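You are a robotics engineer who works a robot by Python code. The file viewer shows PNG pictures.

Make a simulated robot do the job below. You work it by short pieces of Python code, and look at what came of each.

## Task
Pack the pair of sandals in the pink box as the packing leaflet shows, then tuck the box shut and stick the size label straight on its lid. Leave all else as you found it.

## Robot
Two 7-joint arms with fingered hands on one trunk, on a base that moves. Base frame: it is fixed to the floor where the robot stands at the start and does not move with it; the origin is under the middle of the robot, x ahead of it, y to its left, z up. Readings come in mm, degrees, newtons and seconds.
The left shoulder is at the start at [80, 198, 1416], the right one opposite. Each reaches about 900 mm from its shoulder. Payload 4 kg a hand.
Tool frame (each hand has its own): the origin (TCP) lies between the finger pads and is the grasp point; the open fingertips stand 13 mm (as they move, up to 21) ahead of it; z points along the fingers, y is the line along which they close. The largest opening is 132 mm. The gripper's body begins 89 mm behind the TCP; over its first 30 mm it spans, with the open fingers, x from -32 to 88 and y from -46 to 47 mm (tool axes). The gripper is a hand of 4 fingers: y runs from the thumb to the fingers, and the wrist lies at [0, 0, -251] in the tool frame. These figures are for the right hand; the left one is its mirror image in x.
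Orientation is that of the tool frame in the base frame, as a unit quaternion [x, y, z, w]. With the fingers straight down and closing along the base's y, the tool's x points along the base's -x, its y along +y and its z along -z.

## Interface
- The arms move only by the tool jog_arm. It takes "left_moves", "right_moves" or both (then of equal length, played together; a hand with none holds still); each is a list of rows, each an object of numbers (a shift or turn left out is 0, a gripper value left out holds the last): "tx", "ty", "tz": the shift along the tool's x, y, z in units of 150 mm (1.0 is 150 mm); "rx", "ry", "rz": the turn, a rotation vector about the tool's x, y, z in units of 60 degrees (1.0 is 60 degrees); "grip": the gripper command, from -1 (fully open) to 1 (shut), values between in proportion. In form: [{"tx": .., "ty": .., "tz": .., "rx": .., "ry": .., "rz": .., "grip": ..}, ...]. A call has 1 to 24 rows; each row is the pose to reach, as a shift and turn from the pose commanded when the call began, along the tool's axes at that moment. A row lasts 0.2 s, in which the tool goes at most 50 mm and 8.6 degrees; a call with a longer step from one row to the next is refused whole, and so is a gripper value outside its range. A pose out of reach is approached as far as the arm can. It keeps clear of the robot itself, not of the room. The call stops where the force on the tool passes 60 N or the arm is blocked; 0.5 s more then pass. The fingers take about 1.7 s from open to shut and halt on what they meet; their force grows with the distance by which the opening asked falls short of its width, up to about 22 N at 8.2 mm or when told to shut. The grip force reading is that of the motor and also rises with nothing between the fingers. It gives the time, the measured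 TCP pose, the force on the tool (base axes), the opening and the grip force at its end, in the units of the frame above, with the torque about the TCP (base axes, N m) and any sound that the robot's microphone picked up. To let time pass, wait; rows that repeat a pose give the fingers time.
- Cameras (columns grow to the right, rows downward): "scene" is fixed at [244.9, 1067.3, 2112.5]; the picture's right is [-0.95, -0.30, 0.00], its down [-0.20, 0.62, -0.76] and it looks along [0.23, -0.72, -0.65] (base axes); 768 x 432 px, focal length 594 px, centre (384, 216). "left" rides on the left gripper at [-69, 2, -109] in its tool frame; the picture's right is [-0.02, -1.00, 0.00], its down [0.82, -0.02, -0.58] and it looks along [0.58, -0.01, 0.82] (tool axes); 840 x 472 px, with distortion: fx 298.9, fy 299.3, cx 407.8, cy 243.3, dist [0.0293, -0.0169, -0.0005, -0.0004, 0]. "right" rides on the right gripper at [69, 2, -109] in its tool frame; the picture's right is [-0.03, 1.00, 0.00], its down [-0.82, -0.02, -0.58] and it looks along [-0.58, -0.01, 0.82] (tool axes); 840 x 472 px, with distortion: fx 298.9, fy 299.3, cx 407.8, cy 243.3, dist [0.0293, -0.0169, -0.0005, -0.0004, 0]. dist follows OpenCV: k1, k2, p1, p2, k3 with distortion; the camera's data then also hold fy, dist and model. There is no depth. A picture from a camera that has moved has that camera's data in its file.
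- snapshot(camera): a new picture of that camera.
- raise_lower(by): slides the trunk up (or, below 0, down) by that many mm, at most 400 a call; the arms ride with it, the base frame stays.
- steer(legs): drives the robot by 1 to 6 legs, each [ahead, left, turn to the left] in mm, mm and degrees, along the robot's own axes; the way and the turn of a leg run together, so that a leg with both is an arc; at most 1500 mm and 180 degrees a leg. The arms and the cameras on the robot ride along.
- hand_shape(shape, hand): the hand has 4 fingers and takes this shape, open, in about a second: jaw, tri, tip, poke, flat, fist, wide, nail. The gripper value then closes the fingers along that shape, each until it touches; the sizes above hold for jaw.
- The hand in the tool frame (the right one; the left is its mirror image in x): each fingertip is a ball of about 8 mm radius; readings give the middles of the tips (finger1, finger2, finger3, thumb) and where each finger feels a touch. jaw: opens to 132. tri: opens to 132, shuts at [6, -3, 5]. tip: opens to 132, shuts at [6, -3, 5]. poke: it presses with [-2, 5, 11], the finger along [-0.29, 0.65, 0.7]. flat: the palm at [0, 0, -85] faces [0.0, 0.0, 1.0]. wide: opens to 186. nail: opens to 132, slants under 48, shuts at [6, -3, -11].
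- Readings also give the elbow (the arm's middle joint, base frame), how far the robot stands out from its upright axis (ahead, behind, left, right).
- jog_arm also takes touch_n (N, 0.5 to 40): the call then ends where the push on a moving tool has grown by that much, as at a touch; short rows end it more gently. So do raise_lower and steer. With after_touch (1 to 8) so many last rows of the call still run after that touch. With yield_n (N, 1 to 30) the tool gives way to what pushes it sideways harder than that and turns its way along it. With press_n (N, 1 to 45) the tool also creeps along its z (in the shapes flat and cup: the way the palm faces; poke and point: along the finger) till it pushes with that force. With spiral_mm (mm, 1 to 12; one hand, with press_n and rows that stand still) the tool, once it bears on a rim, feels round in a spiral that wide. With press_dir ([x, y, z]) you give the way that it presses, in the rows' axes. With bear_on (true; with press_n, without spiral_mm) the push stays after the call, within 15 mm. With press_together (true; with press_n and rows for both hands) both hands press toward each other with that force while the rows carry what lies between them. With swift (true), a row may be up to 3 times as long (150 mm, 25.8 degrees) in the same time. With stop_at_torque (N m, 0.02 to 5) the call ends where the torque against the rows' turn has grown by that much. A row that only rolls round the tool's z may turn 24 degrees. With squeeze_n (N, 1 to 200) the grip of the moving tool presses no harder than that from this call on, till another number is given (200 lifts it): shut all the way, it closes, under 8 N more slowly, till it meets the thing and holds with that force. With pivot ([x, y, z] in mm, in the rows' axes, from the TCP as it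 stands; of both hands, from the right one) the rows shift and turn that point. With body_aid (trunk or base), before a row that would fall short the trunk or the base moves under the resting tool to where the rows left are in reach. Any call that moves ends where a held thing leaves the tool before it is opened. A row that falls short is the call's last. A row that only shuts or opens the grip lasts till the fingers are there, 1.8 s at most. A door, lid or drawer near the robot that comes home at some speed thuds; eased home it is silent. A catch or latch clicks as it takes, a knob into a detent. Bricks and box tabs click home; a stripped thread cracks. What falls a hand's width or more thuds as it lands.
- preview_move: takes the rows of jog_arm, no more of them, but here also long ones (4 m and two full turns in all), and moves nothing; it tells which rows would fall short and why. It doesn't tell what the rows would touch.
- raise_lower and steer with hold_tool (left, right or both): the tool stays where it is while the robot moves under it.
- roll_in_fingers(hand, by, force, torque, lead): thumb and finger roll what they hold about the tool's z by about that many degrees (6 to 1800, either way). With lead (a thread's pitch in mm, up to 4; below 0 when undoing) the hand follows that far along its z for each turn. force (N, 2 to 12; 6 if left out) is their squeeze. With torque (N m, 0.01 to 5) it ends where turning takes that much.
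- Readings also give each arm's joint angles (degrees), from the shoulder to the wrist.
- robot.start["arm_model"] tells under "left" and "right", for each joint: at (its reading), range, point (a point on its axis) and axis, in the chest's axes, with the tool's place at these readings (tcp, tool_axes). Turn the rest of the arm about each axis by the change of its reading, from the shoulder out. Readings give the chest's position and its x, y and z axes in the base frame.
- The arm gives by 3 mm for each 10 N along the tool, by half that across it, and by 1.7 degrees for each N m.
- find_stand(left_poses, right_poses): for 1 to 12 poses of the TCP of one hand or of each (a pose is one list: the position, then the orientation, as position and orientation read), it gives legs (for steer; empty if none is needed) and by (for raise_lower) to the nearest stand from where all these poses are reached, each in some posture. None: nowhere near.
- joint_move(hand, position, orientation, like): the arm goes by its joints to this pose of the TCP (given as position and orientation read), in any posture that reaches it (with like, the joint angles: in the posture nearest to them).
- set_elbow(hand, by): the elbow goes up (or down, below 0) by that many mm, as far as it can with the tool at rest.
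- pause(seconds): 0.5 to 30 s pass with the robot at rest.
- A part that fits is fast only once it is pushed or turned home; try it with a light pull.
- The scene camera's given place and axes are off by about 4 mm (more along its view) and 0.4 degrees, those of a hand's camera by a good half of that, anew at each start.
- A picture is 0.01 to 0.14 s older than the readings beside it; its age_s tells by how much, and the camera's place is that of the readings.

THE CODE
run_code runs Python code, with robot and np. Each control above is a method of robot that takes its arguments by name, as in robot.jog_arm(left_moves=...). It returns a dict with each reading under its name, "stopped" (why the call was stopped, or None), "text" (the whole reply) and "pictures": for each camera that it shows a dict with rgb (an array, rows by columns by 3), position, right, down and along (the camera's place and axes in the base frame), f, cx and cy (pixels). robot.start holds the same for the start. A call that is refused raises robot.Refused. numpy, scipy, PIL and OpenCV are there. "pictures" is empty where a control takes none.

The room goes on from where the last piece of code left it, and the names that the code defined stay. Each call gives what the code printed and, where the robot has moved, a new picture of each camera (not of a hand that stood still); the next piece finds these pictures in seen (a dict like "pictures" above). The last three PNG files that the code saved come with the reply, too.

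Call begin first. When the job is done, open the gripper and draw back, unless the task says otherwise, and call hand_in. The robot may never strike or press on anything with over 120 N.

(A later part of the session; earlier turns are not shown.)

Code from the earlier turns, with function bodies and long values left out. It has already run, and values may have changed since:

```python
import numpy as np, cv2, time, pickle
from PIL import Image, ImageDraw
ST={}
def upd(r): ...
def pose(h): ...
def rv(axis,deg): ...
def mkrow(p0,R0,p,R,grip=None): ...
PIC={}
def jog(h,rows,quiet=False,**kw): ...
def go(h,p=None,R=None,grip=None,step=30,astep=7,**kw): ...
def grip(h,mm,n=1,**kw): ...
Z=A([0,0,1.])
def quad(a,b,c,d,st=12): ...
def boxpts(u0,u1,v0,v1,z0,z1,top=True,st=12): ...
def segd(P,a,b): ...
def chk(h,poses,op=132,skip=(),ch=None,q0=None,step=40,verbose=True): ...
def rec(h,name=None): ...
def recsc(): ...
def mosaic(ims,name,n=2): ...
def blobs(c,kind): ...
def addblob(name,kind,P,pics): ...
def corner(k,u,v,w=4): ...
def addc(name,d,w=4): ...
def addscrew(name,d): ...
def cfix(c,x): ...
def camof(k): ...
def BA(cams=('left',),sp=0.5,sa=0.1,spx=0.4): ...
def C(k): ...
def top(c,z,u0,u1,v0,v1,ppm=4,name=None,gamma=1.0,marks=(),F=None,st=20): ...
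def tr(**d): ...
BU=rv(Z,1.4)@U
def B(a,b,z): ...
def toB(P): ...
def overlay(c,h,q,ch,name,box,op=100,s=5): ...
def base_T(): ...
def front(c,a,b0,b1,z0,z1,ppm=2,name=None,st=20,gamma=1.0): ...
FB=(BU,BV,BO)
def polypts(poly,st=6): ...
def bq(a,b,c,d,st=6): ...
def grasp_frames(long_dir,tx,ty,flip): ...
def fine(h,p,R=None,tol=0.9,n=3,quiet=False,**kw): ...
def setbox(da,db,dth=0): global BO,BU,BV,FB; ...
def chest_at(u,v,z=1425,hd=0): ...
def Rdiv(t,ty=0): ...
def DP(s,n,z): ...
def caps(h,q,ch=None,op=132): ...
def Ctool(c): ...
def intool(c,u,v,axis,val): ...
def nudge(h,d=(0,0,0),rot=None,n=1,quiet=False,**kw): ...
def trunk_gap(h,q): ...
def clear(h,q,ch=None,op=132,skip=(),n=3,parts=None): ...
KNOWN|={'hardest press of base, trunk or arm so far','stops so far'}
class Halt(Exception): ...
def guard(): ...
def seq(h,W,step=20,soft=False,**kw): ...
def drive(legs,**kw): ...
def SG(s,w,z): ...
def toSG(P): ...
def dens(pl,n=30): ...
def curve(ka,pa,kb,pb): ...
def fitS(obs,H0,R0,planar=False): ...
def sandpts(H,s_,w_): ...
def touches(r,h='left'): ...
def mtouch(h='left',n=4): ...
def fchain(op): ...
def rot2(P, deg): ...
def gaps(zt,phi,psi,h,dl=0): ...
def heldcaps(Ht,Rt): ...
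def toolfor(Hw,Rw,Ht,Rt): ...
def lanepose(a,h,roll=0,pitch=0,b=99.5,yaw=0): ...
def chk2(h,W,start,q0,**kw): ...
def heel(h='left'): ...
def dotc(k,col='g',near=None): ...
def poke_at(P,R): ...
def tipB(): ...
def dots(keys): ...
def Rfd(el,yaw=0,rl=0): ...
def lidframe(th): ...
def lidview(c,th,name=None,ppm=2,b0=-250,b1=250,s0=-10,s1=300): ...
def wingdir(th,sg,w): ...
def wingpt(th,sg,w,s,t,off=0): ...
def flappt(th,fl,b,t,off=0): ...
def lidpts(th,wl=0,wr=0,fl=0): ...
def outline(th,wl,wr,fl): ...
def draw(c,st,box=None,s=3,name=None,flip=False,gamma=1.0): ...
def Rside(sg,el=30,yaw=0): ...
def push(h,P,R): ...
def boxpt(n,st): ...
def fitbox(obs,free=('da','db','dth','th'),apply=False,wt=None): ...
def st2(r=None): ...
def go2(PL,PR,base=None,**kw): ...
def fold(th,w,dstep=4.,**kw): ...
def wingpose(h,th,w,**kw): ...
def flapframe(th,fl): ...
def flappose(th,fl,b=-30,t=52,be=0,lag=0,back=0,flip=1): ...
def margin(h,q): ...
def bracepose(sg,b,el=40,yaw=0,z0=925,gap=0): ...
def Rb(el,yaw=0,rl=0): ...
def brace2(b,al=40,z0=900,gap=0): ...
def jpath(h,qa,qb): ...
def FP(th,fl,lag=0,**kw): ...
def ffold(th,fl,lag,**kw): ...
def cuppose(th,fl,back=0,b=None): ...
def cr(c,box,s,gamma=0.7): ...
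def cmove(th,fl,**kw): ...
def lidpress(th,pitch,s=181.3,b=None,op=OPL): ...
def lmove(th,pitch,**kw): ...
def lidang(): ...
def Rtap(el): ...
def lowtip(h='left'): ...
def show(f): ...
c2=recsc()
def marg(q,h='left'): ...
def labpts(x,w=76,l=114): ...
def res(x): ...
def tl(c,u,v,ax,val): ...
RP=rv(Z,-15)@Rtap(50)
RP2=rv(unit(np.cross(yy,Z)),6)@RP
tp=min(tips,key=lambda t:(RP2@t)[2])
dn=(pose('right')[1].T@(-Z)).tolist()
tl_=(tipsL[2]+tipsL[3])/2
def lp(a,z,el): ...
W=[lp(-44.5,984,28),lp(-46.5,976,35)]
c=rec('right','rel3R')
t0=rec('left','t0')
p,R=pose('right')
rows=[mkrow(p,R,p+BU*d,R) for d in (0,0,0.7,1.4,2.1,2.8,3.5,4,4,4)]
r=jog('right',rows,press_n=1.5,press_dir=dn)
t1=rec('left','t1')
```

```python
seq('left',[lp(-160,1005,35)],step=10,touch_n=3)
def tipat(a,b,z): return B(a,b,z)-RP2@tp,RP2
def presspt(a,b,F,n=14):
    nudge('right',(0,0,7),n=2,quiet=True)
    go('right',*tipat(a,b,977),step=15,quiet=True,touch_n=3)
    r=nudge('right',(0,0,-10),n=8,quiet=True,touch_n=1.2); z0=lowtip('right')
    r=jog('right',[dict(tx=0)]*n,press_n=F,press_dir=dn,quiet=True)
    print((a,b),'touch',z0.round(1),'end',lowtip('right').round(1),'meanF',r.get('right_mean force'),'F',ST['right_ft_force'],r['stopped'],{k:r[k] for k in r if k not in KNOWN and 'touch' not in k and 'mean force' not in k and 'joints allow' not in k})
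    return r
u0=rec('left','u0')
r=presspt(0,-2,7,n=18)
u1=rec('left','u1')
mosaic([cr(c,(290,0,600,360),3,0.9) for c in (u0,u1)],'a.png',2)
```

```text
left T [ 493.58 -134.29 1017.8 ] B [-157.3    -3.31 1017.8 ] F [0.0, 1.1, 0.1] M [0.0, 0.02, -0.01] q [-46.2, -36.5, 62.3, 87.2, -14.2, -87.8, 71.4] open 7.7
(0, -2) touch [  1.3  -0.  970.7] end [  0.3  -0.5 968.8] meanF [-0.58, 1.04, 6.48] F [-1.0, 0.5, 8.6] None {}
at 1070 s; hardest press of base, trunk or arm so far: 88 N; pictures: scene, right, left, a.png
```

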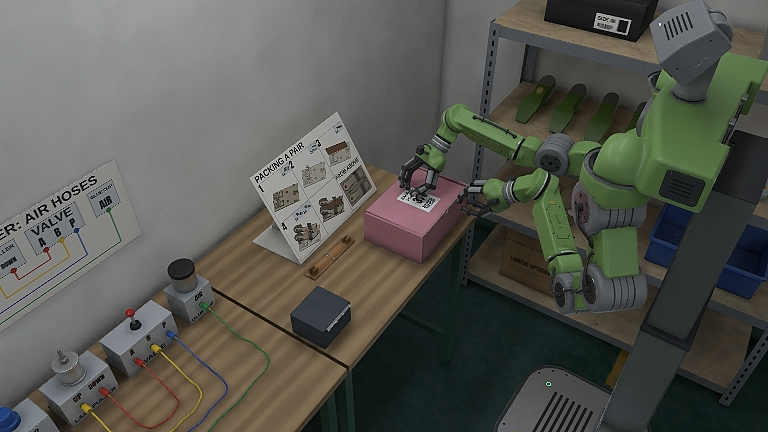

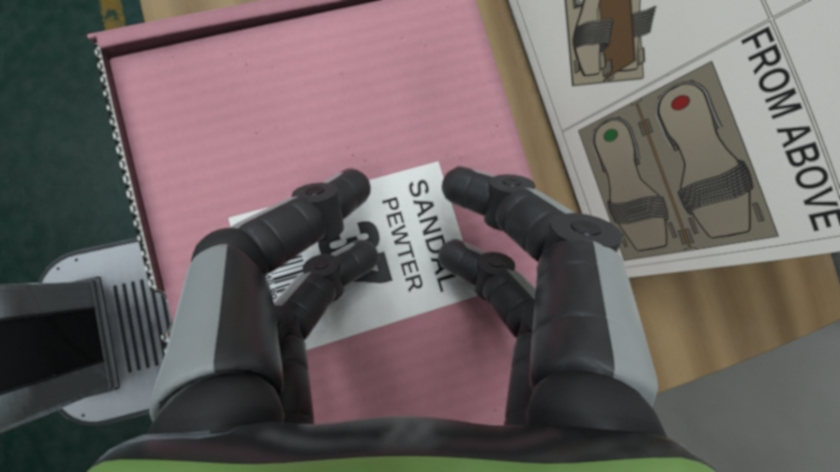

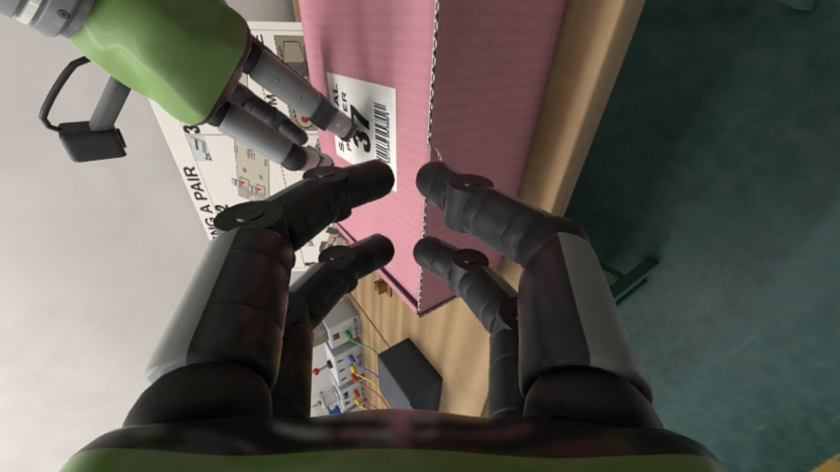

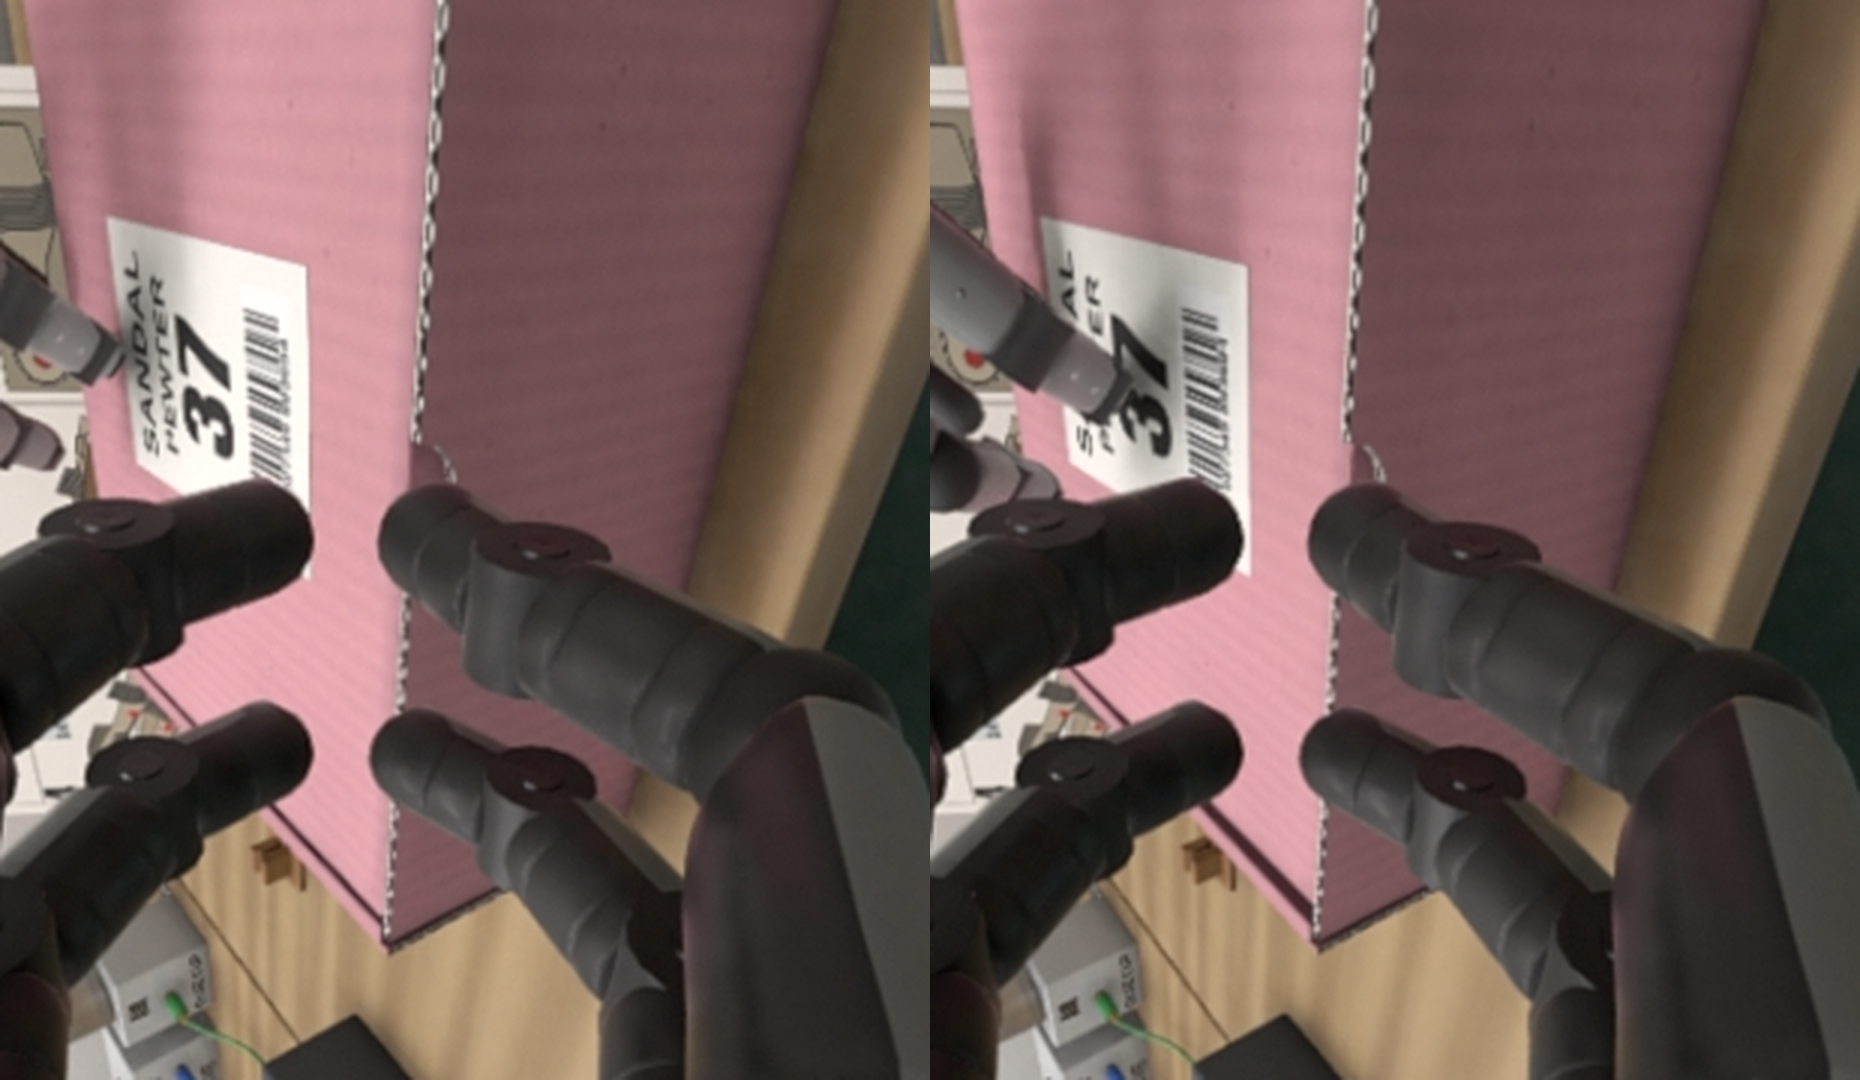

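```python
for a,b in ((-42,-2),(-44,24),(-44,-28),(0,-28),(0,24),(44,24),(44,-28),(44,-2)):
    presspt(a,b,6,n=10)
nudge('right',(0,0,25),n=3,quiet=True)
upd(robot.pause(seconds=2))
u2=rec('left','u2')
mosaic([cr(c,(290,0,600,360),3,0.9) for c in (u0,u2)],'a.png',2)
```

```text
(-42, -2) touch [-44.2   0.3 968.5] end [-41.9  -0.2 968.3] meanF [-0.94, 0.58, 5.76] F [-0.3, 0.1, 5.9] None {}
(-44, 24) touch [-45.3  23.6 969. ] end [-44.8  23.8 968.6] meanF [-1.17, 0.88, 5.58] F [-1.9, -0.7, 6.0] None {}
(-44, -28) touch [-46.2 -25.4 968.8] end [-43.4 -25.3 967.4] meanF [-0.52, 0.94, 5.24] F [-0.7, 1.7, 6.6] None {}
(0, -28) touch [ -0.5 -25.5 970. ] end [  0.1 -26.7 968.5] meanF [-0.97, 0.84, 5.57] F [-0.3, 0.8, 6.0] None {}
(0, 24) touch [ -2.7  25.  970.1] end [ -2.3  24.9 967.6] meanF [-1.21, 0.06, 5.48] F [-1.6, -0.2, 6.3] None {}
(44, 24) touch [ 44.1  26.2 970.5] end [ 43.5  26.1 969.9] meanF [-1.24, 0.73, 5.27] F [-0.7, 0.8, 5.9] None {}
(44, -28) touch [ 43.6 -27.8 970.8] end [ 43.8 -27.9 970.5] meanF [-0.85, 0.37, 5.62] F [-1.4, 0.7, 7.2] None {}
(44, -2) touch [ 44.   -1.  970.7] end [ 44.1  -1.1 970.4] meanF [-0.69, 1.07, 5.69] F [-1.5, 0.2, 6.4] None {}
at 1133 s; hardest press of base, trunk or arm so far: 88 N; pictures: scene, right, a.png
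```

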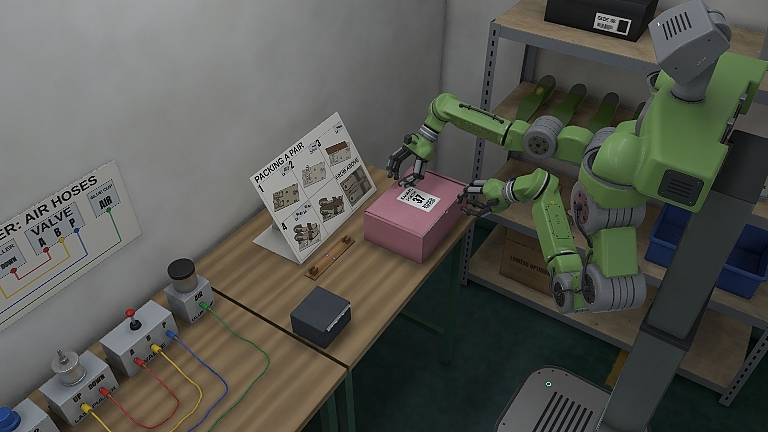

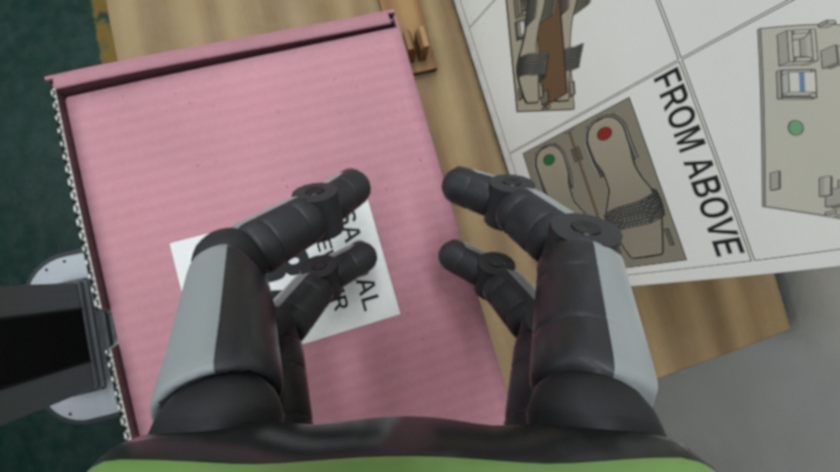

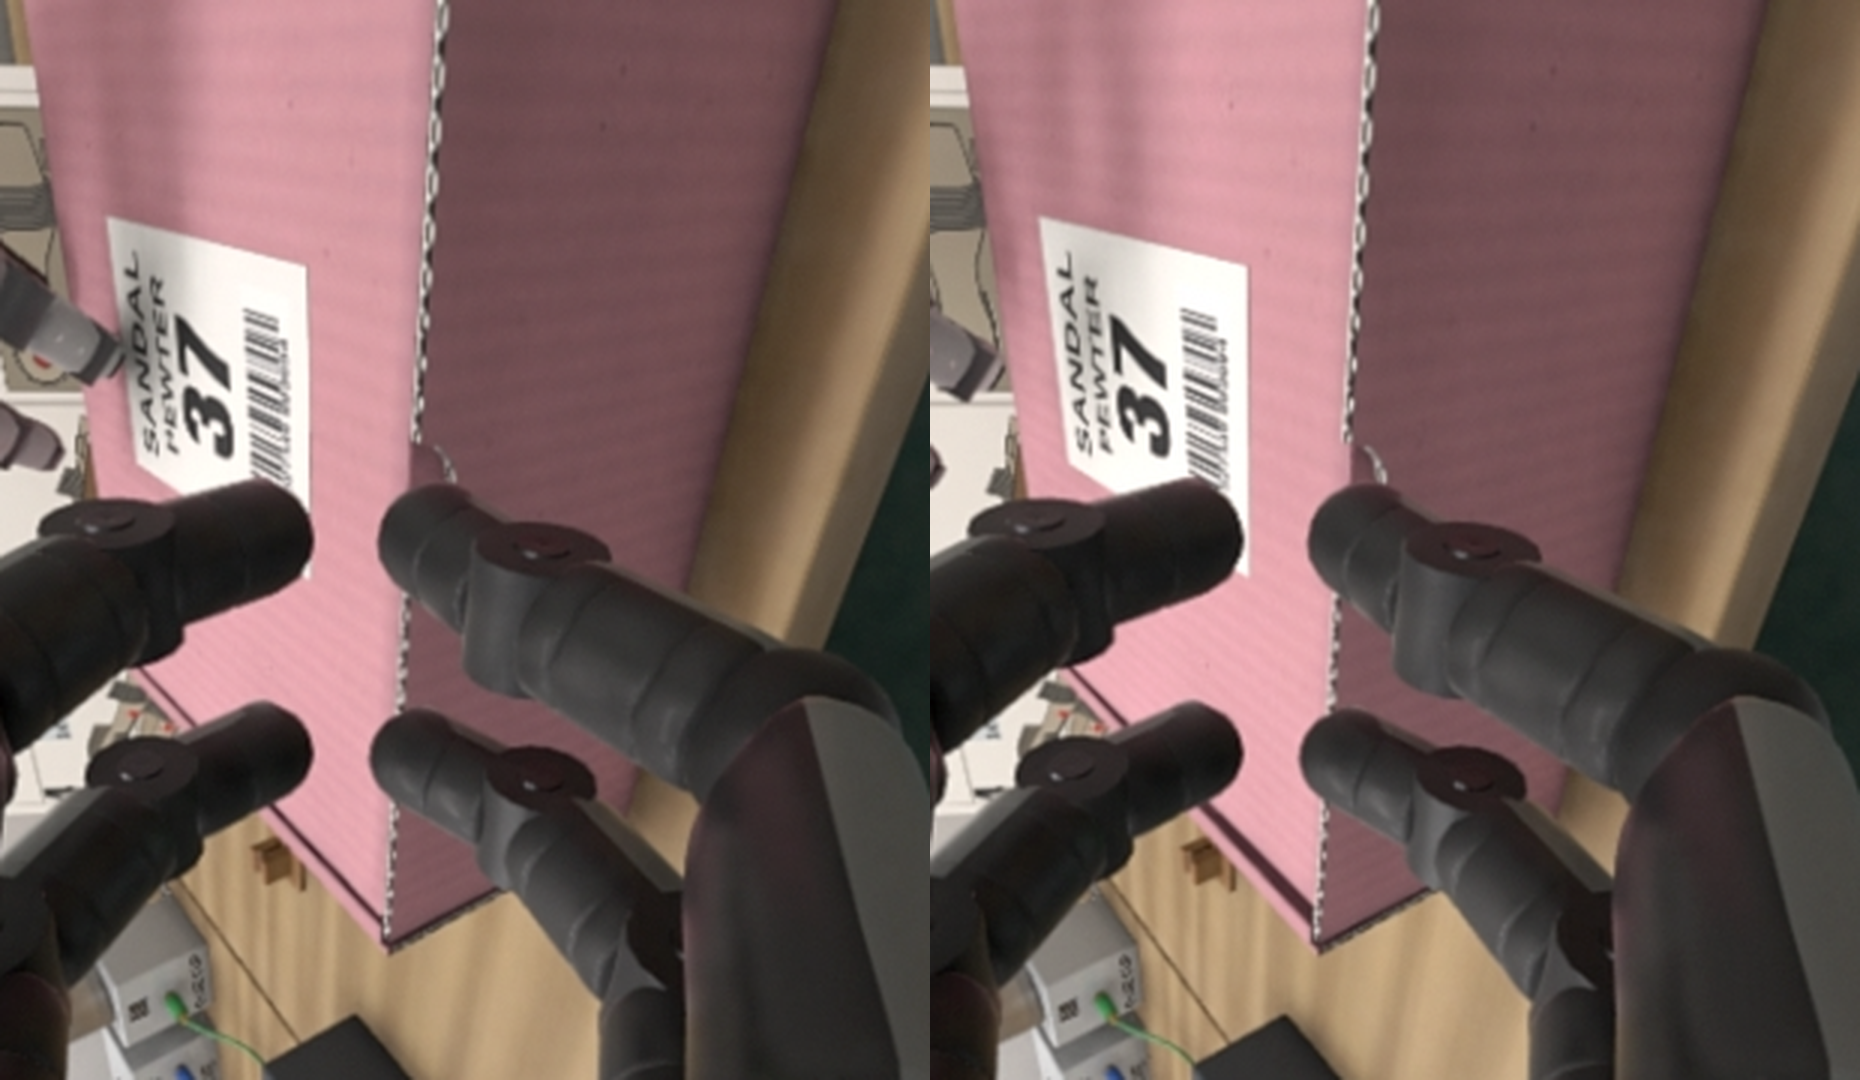

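```python
nudge('right',(0,0,-12),n=2,quiet=True)
r=presspt(5,-2,11,n=14)
nudge('right',(0,0,5),n=2,quiet=True)
v0=rec('left','v0')
nudge('right',(0,0,-7),n=7,quiet=True,touch_n=1.0)
p,R=pose('right')
rows=[mkrow(p,R,p-BU*d,R) for d in (0,0,0,0,1,2,4,6,8,10,12,14,16,16)]
r=jog('right',rows,press_n=2.5,press_dir=dn)
print(lowtip('right'))
nudge('right',(0,0,5),n=2,quiet=True)
v1=rec('left','v1')
mosaic([cr(c,(300,50,450,220),6,0.9) for c in (v0,v1)],'a.png',2)
```

```text
(5, -2) touch [  1.1   0.4 968.5] end [  0.9   0.2 968.4] meanF [-2.22, 1.34, 10.44] F [-1.8, -0.4, 10.8] None {}
right p=[ 595.9 -311.8  986. ] z=[0.396, 0.51, -0.764] y=[0.856, -0.506, 0.106] F=[1.5, -0.5, 2.4] M=[0.01, 0.03, 0.02] open=29.8 gf=0.0 | right_touch: [None, None, [-23.3, -23.1, 15.5], None] | right joints allow a turn about the tool's z of: [130.0, -230.0]
[-12.46   0.12 968.08]
at 1147 s; hardest press of base, trunk or arm so far: 88 N; pictures: scene, right, a.png
```

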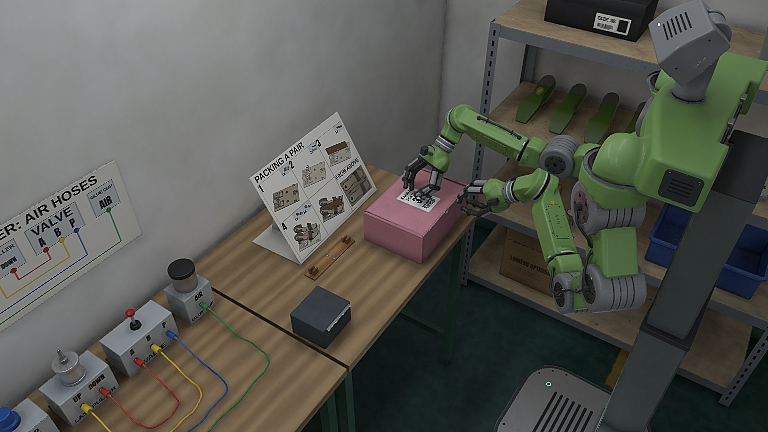

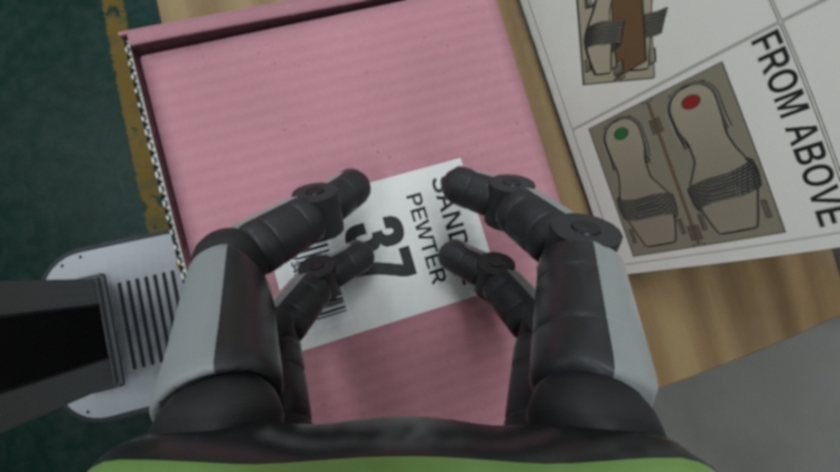

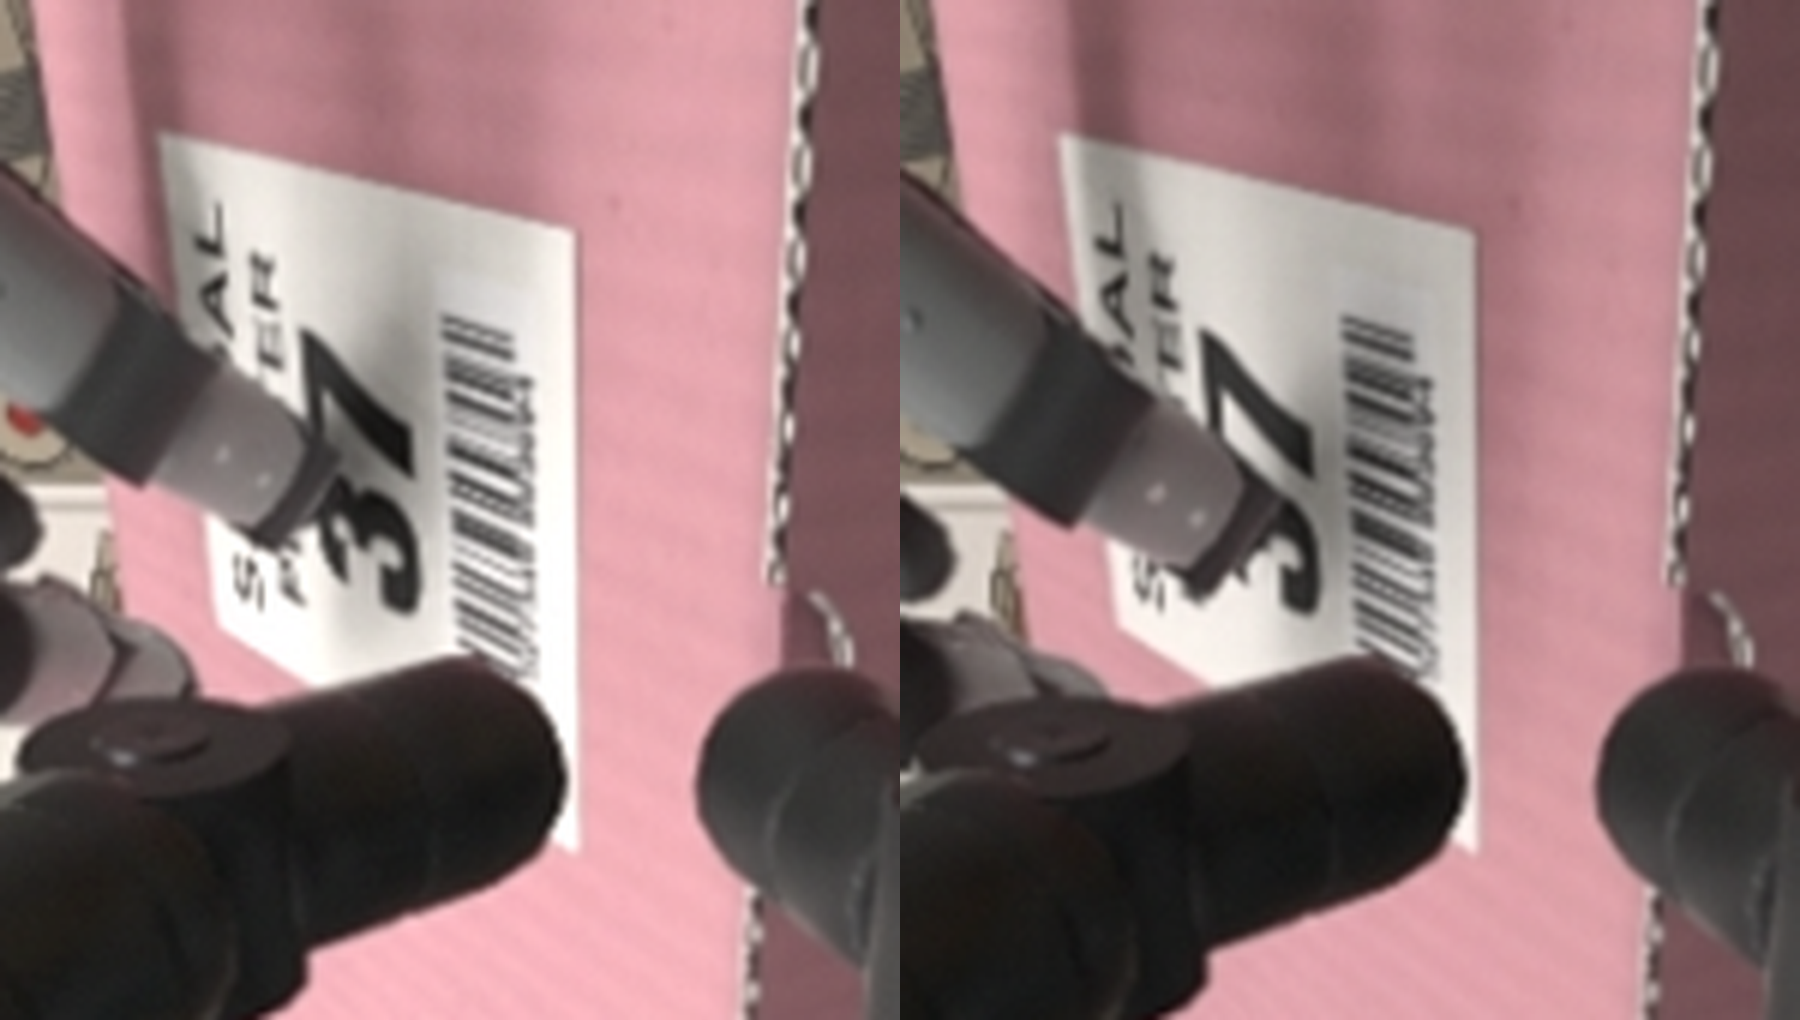

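```python
seq('right',[(pose('right')[0]+Z*40,RP2)],step=15)
grip('right',132,quiet=True)
seq('right',[(B(15,-50,1100),RP)],step=25)
c=rec('right','fin0'); s_=recsc()
top(c,961,-130,130,-170,170,3.5,'a.png',F=FB)
mosaic([cr(x,(345,150,505,280),5) for x in (c2,s_)],'b.png',2)
```

```text
right T [ 660.49 -121.19 1031.1 ] B [   9.95    4.03 1031.1 ] F [-0.5, -0.3, -0.5] M [0.01, 0.03, -0.01] q [-5.1, 18.5, 55.5, 32.1, 69.0, -105.1, 52.9] open 29.8
right T [ 666.65 -176.55 1100.4 ] B [  14.2   -51.51 1100.4 ] F [1.0, 0.3, -0.1] M [0.01, -0.02, 0.0] q [1.4, 30.0, 58.2, 20.2, 80.5, -119.8, 61.0] open 131.8
at 1151 s; hardest press of base, trunk or arm so far: 88 N; pictures: scene, right, a.png, b.png
```

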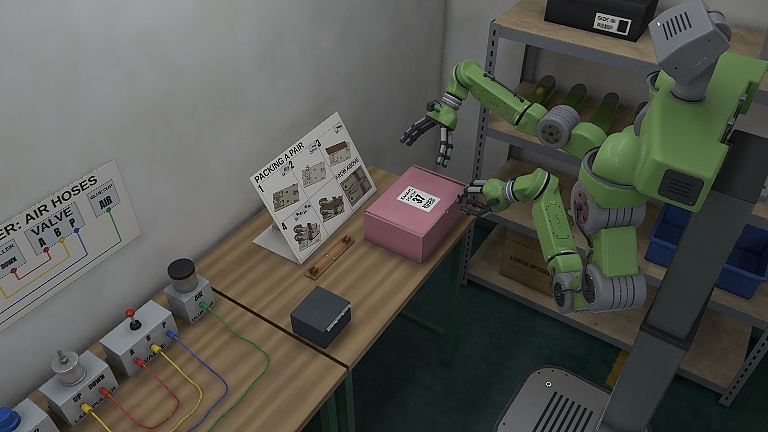

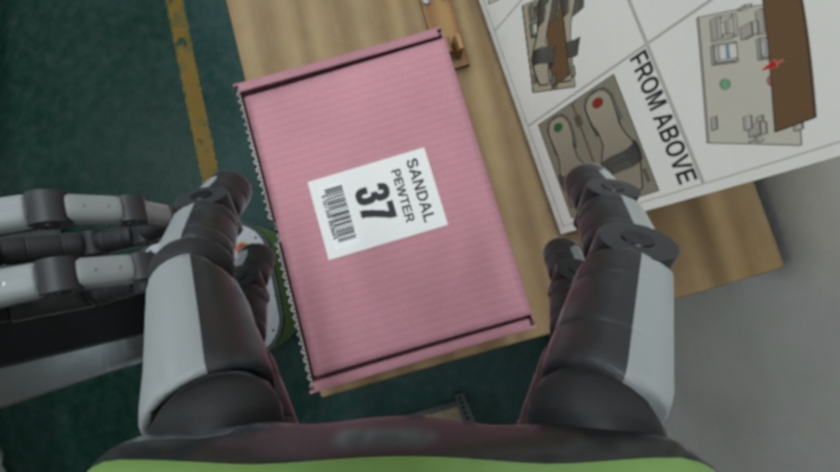

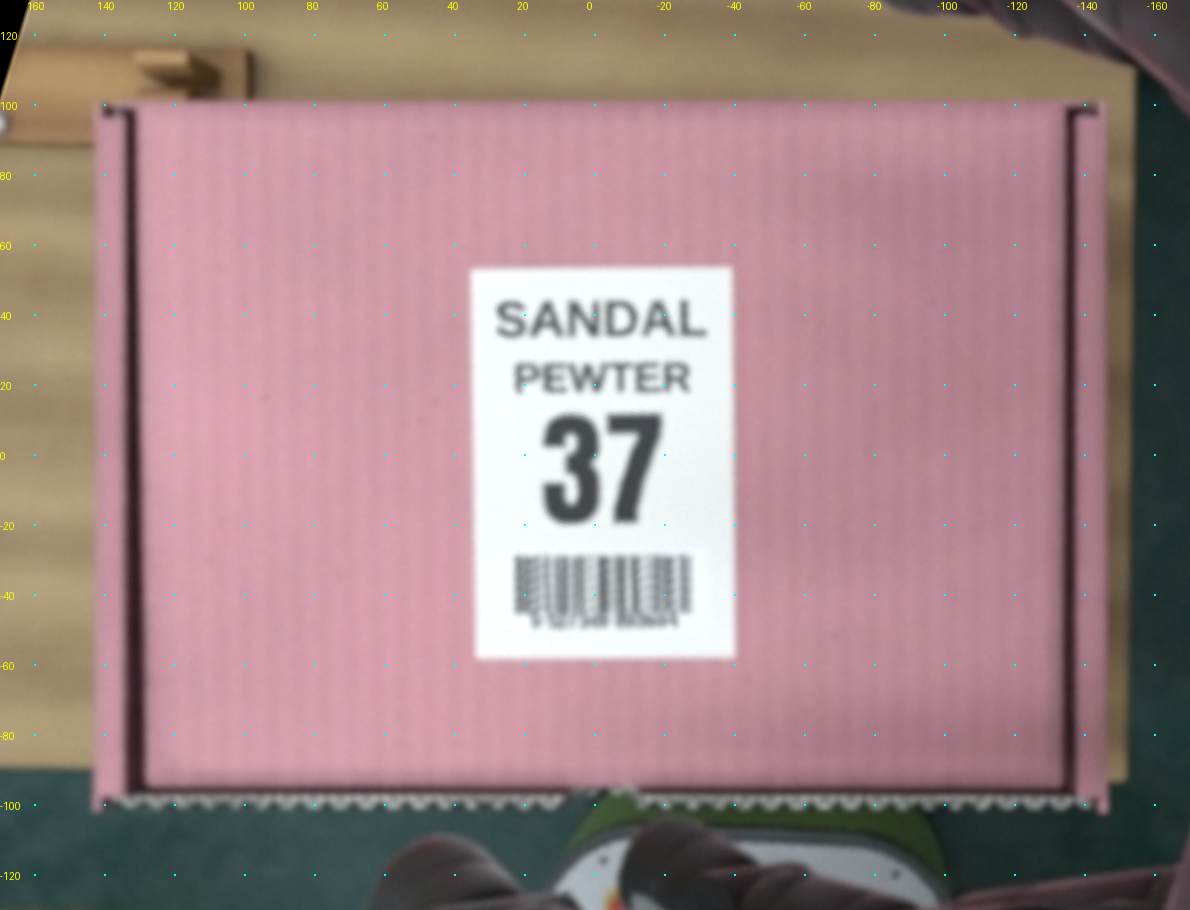

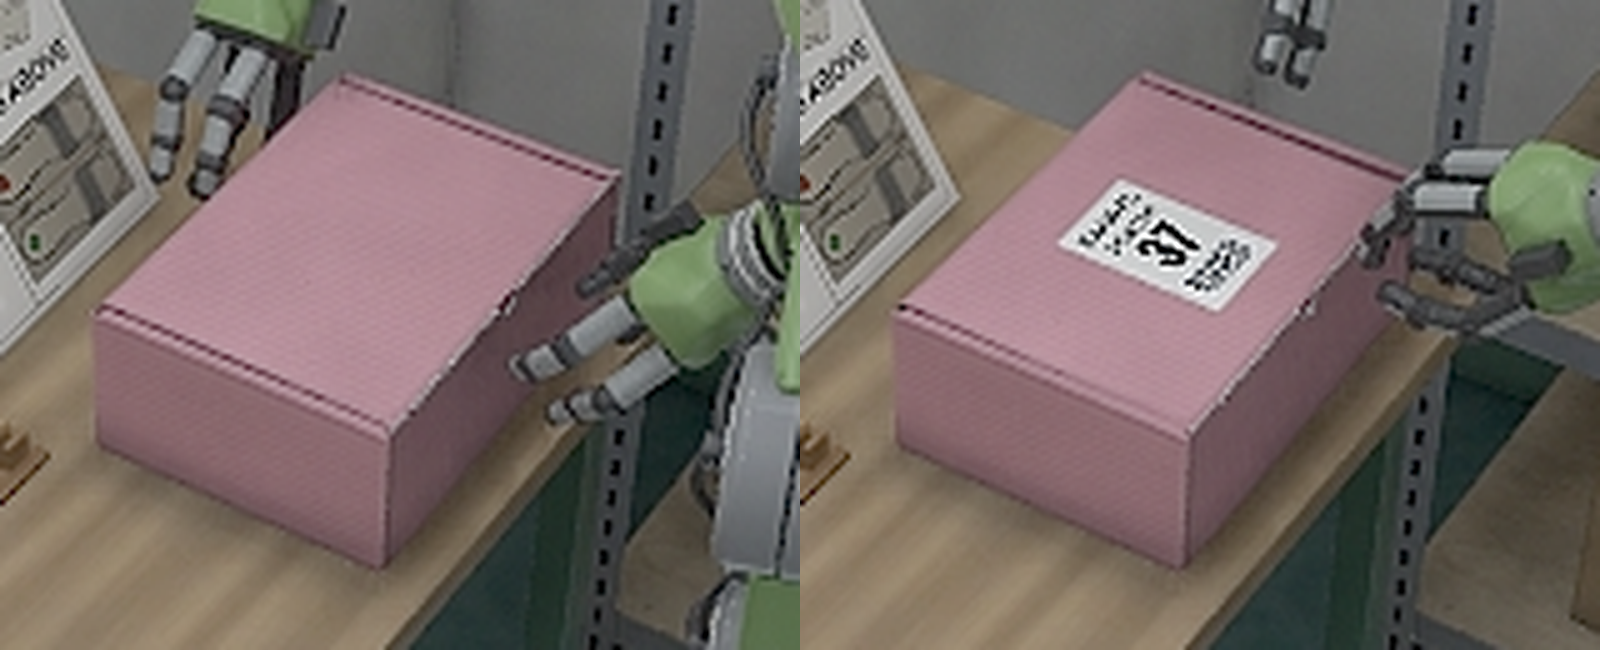

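```python
WL=[(B(-175,0,1060),Rb(35,0,-90)),(B(-170,110,1060),Rb(35,0,-90))]
chk('left',WL,op=132)
WR=[(B(-20,-170,1100),rv(Z,-25)@Rtap(48)),(B(-150,-230,1080),rv(Z,-55)@Rtap(42))]
chk('right',WR,op=132)
```

```text
[ 475.79 -131.6  1060.  ] q [-48. -39.  67.  91. -11. -96.  72.] err 0.0 worst [(94, 'box', 'tip'), (98, 'lid', 'tip'), (125, 'sandGbox', 'tip')] end [(108, 'box', 'tip'), (112, 'lid', 'tip'), (131, 'TRUNK', 'j3')]
[ 476.99  -21.49 1060.  ] q [-28. -53.  65. 107.  -3. -83.  53.] err 0.0 worst [(103, 'box', 'tip'), (107, 'lid', 'tip'), (110, 'TRUNK', 'j3')] end [(103, 'box', 'tip'), (107, 'lid', 'tip'), (110, 'TRUNK', 'j3')]
[ 636.56 -296.15 1100.  ] q [  15.   16.   71.   24.   86. -125.   64.] err 0.0 worst [(116, 'lid', 'tip'), (120, 'box', 'tip'), (161, 'sandGbox', 'tip')] end [(117, 'box', 'tip'), (117, 'lid', 'tip'), (156, 'TRUNK', 'j3')]
[ 508.71 -360.6  1080.  ] q [  28.  -43.   92.   68.   79. -112.   72.] err 0.2 worst [(4, 'TRUNK', 'j3'), (136, 'box', 'tip'), (141, 'lid', 'tip')] end [(4, 'TRUNK', 'j3'), (136, 'box', 'tip'), (141, 'lid', 'tip')]
at 1151 s; hardest press of base, trunk or arm so far: 88 N; pictures: none, as the robot has not moved
```

```python
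seq('left',WL[:1],step=25)
grip('left',132,quiet=True)
seq('right',WR[:1],step=25)
upd(robot.raise_lower(by=60))
drive([[-50,50,0]])
upd(robot.pause(seconds=15))
s1=recsc(); st2()
s0=robot.start['pictures']['scene']
mosaic([cr(x,(0,80,520,432),2,0.8) for x in (s0,s1)],'a.png',1)
d=np.abs(cv2.GaussianBlur(s1['rgb'],(3,3),0).astype(float)/s1['rgb'][:150,:300].mean()-cv2.GaussianBlur(s0['rgb'],(3,3),0).astype(float)/s0['rgb'][:150,:300].mean()).sum(2)
Image.fromarray(np.clip(d*200,0,255).astype(np.uint8)).resize((1536,864)).save('b.png')
```

```text
left T [ 475.06 -130.61 1062.2 ] B [-175.69    1.01 1062.2 ] F [-0.3, 0.1, -0.4] M [-0.01, 0.0, 0.04] q [-48.5, -39.4, 67.5, 91.8, -11.1, -96.7, 72.4] open 7.7
right T [ 636.56 -296.64 1100.1 ] B [ -20.02 -170.49 1100.1 ] F [-1.0, -0.1, -0.6] M [0.03, -0.01, 0.03] q [14.8, 16.2, 71.9, 22.4, 86.5, -125.0, 63.4] open 131.8
base [ -55.61  -63.09 1403.5 ] [-70.9, -49.4, -17.5] {}
  left B [-224.8   53.8 1121.2] F(a,b,z) [-0.3 -0.1  0.2] M [-0.01 -0.02 -0.01] open 131.2 touch 0
  right B [ -67.3 -119.  1159.7] F(a,b,z) [-0.3 -0.  -0.1] M [ 0.02 -0.    0.  ] open 131.8 touch 0
at 1174 s; hardest press of base, trunk or arm so far: 88 N; pictures: scene, right, left, a.png, b.png
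```

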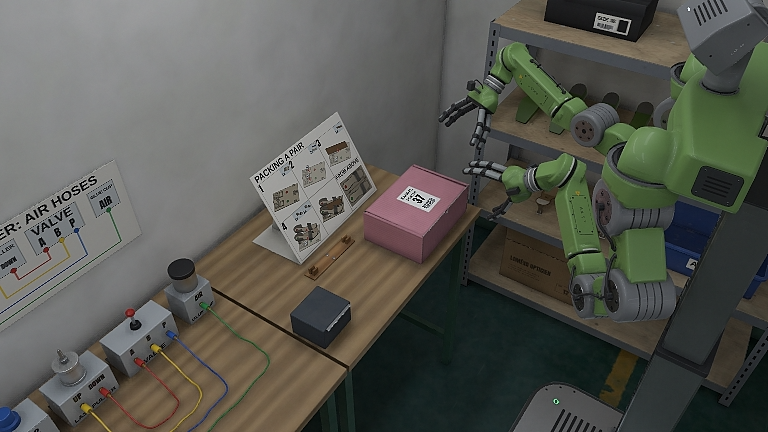

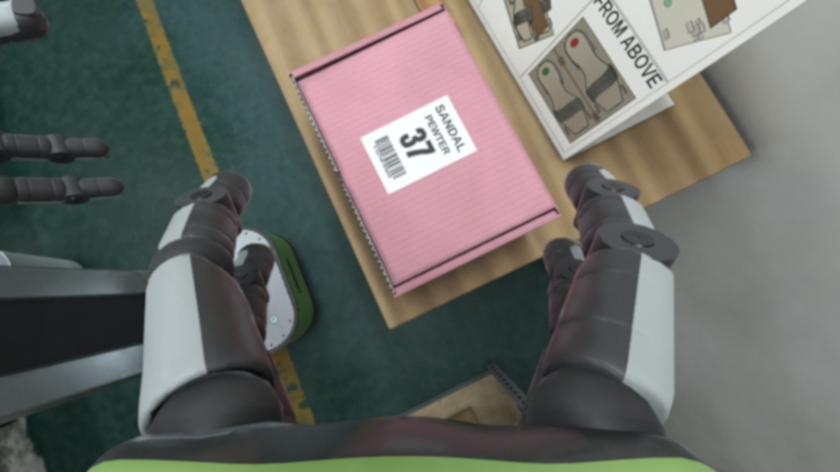

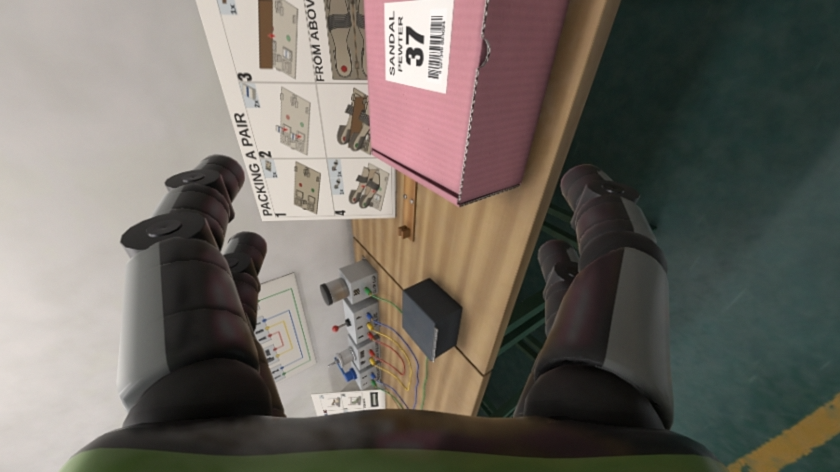

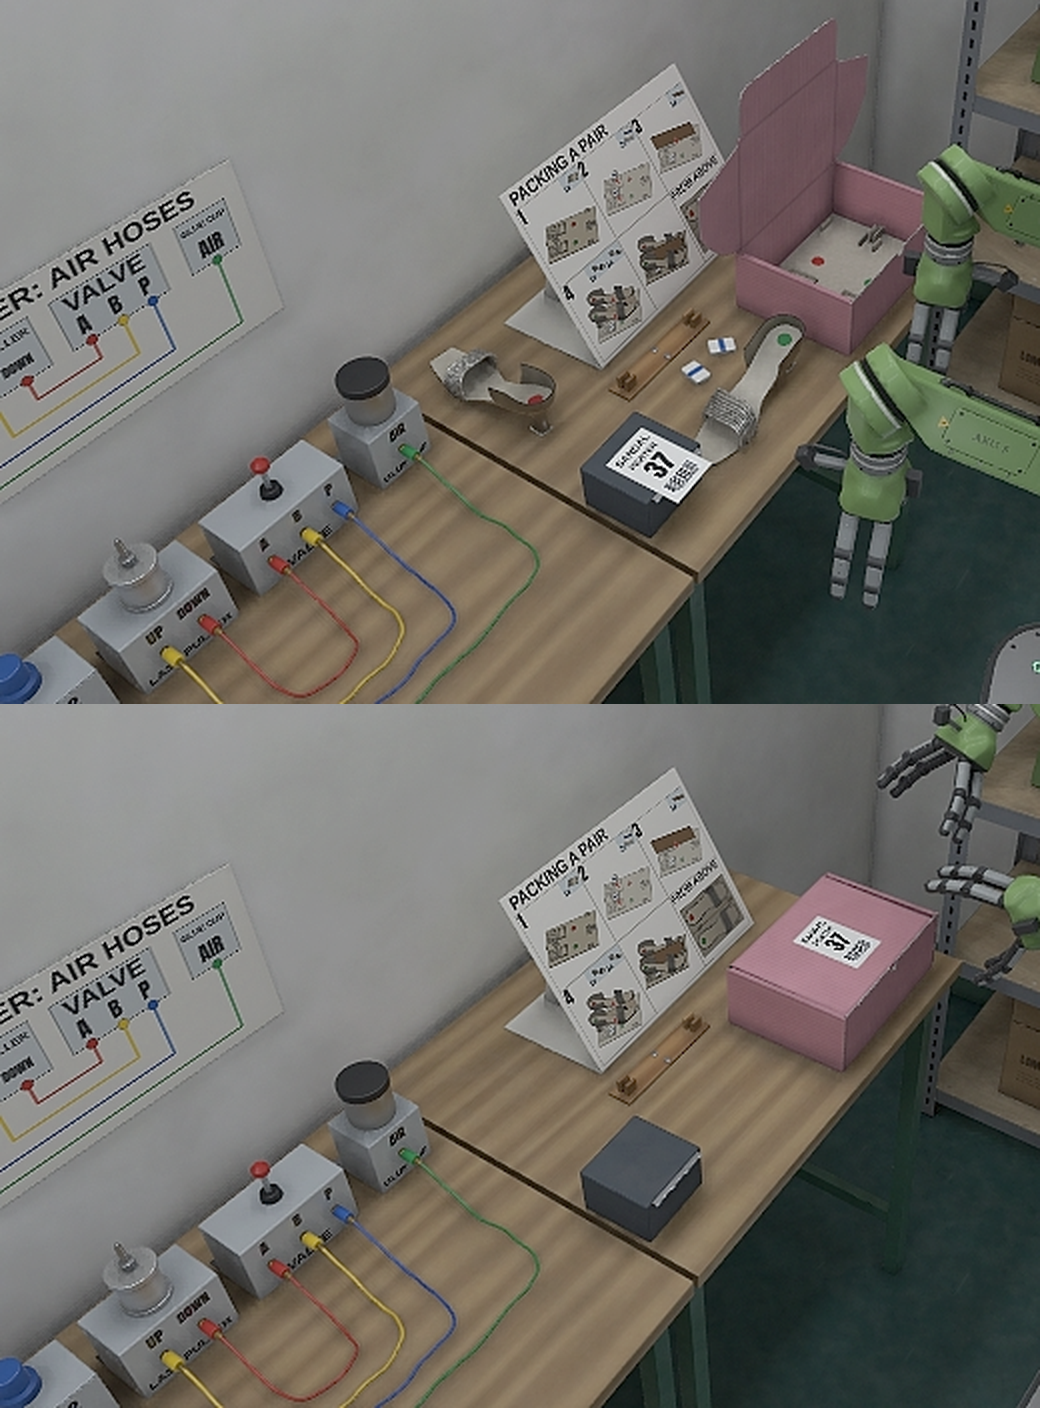

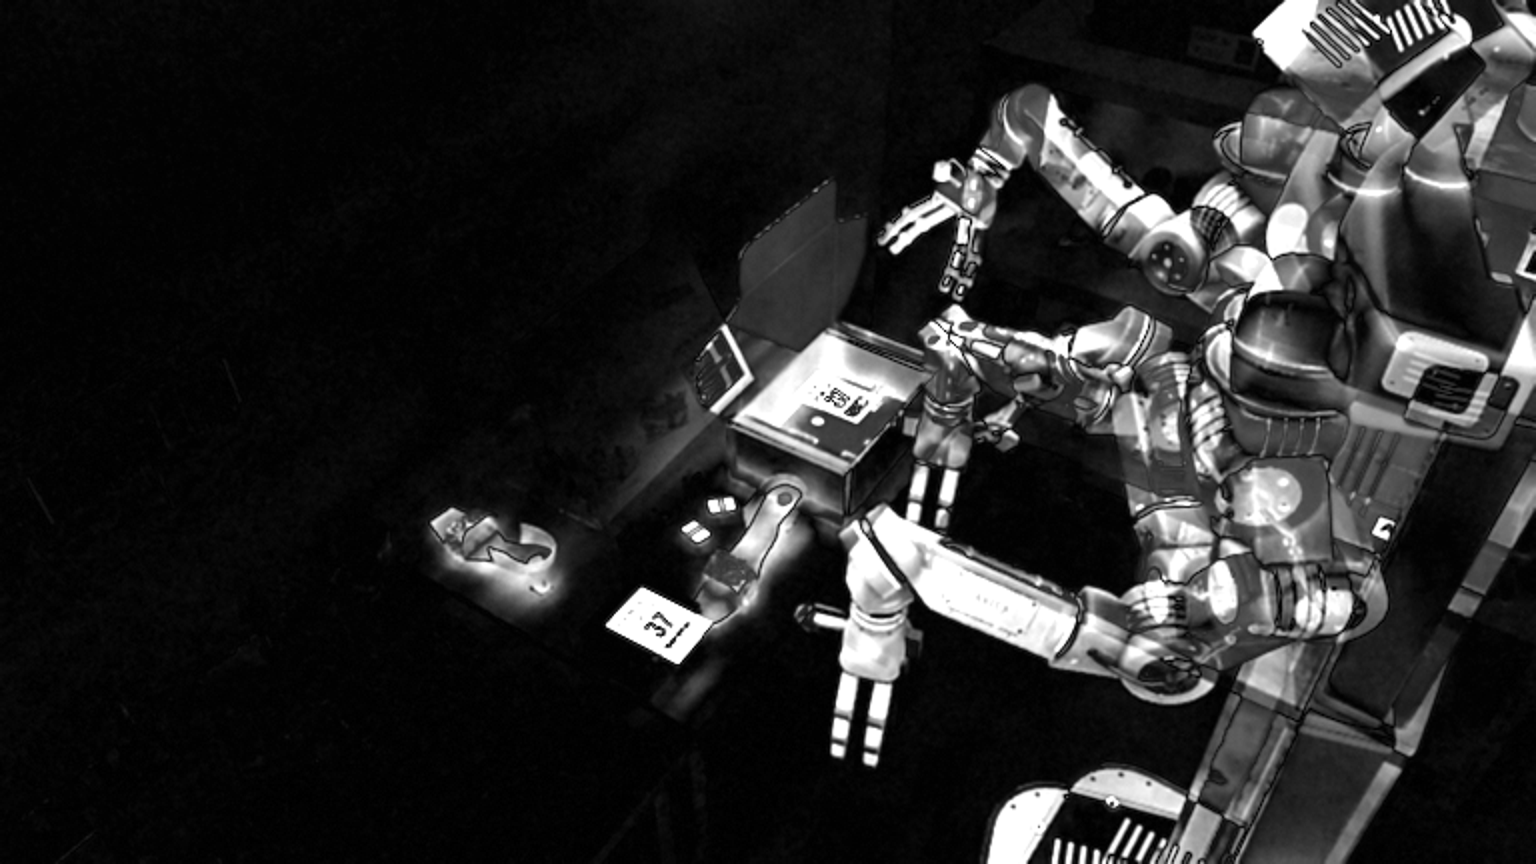

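Request:
hand_in()

```text
Handed in.
```

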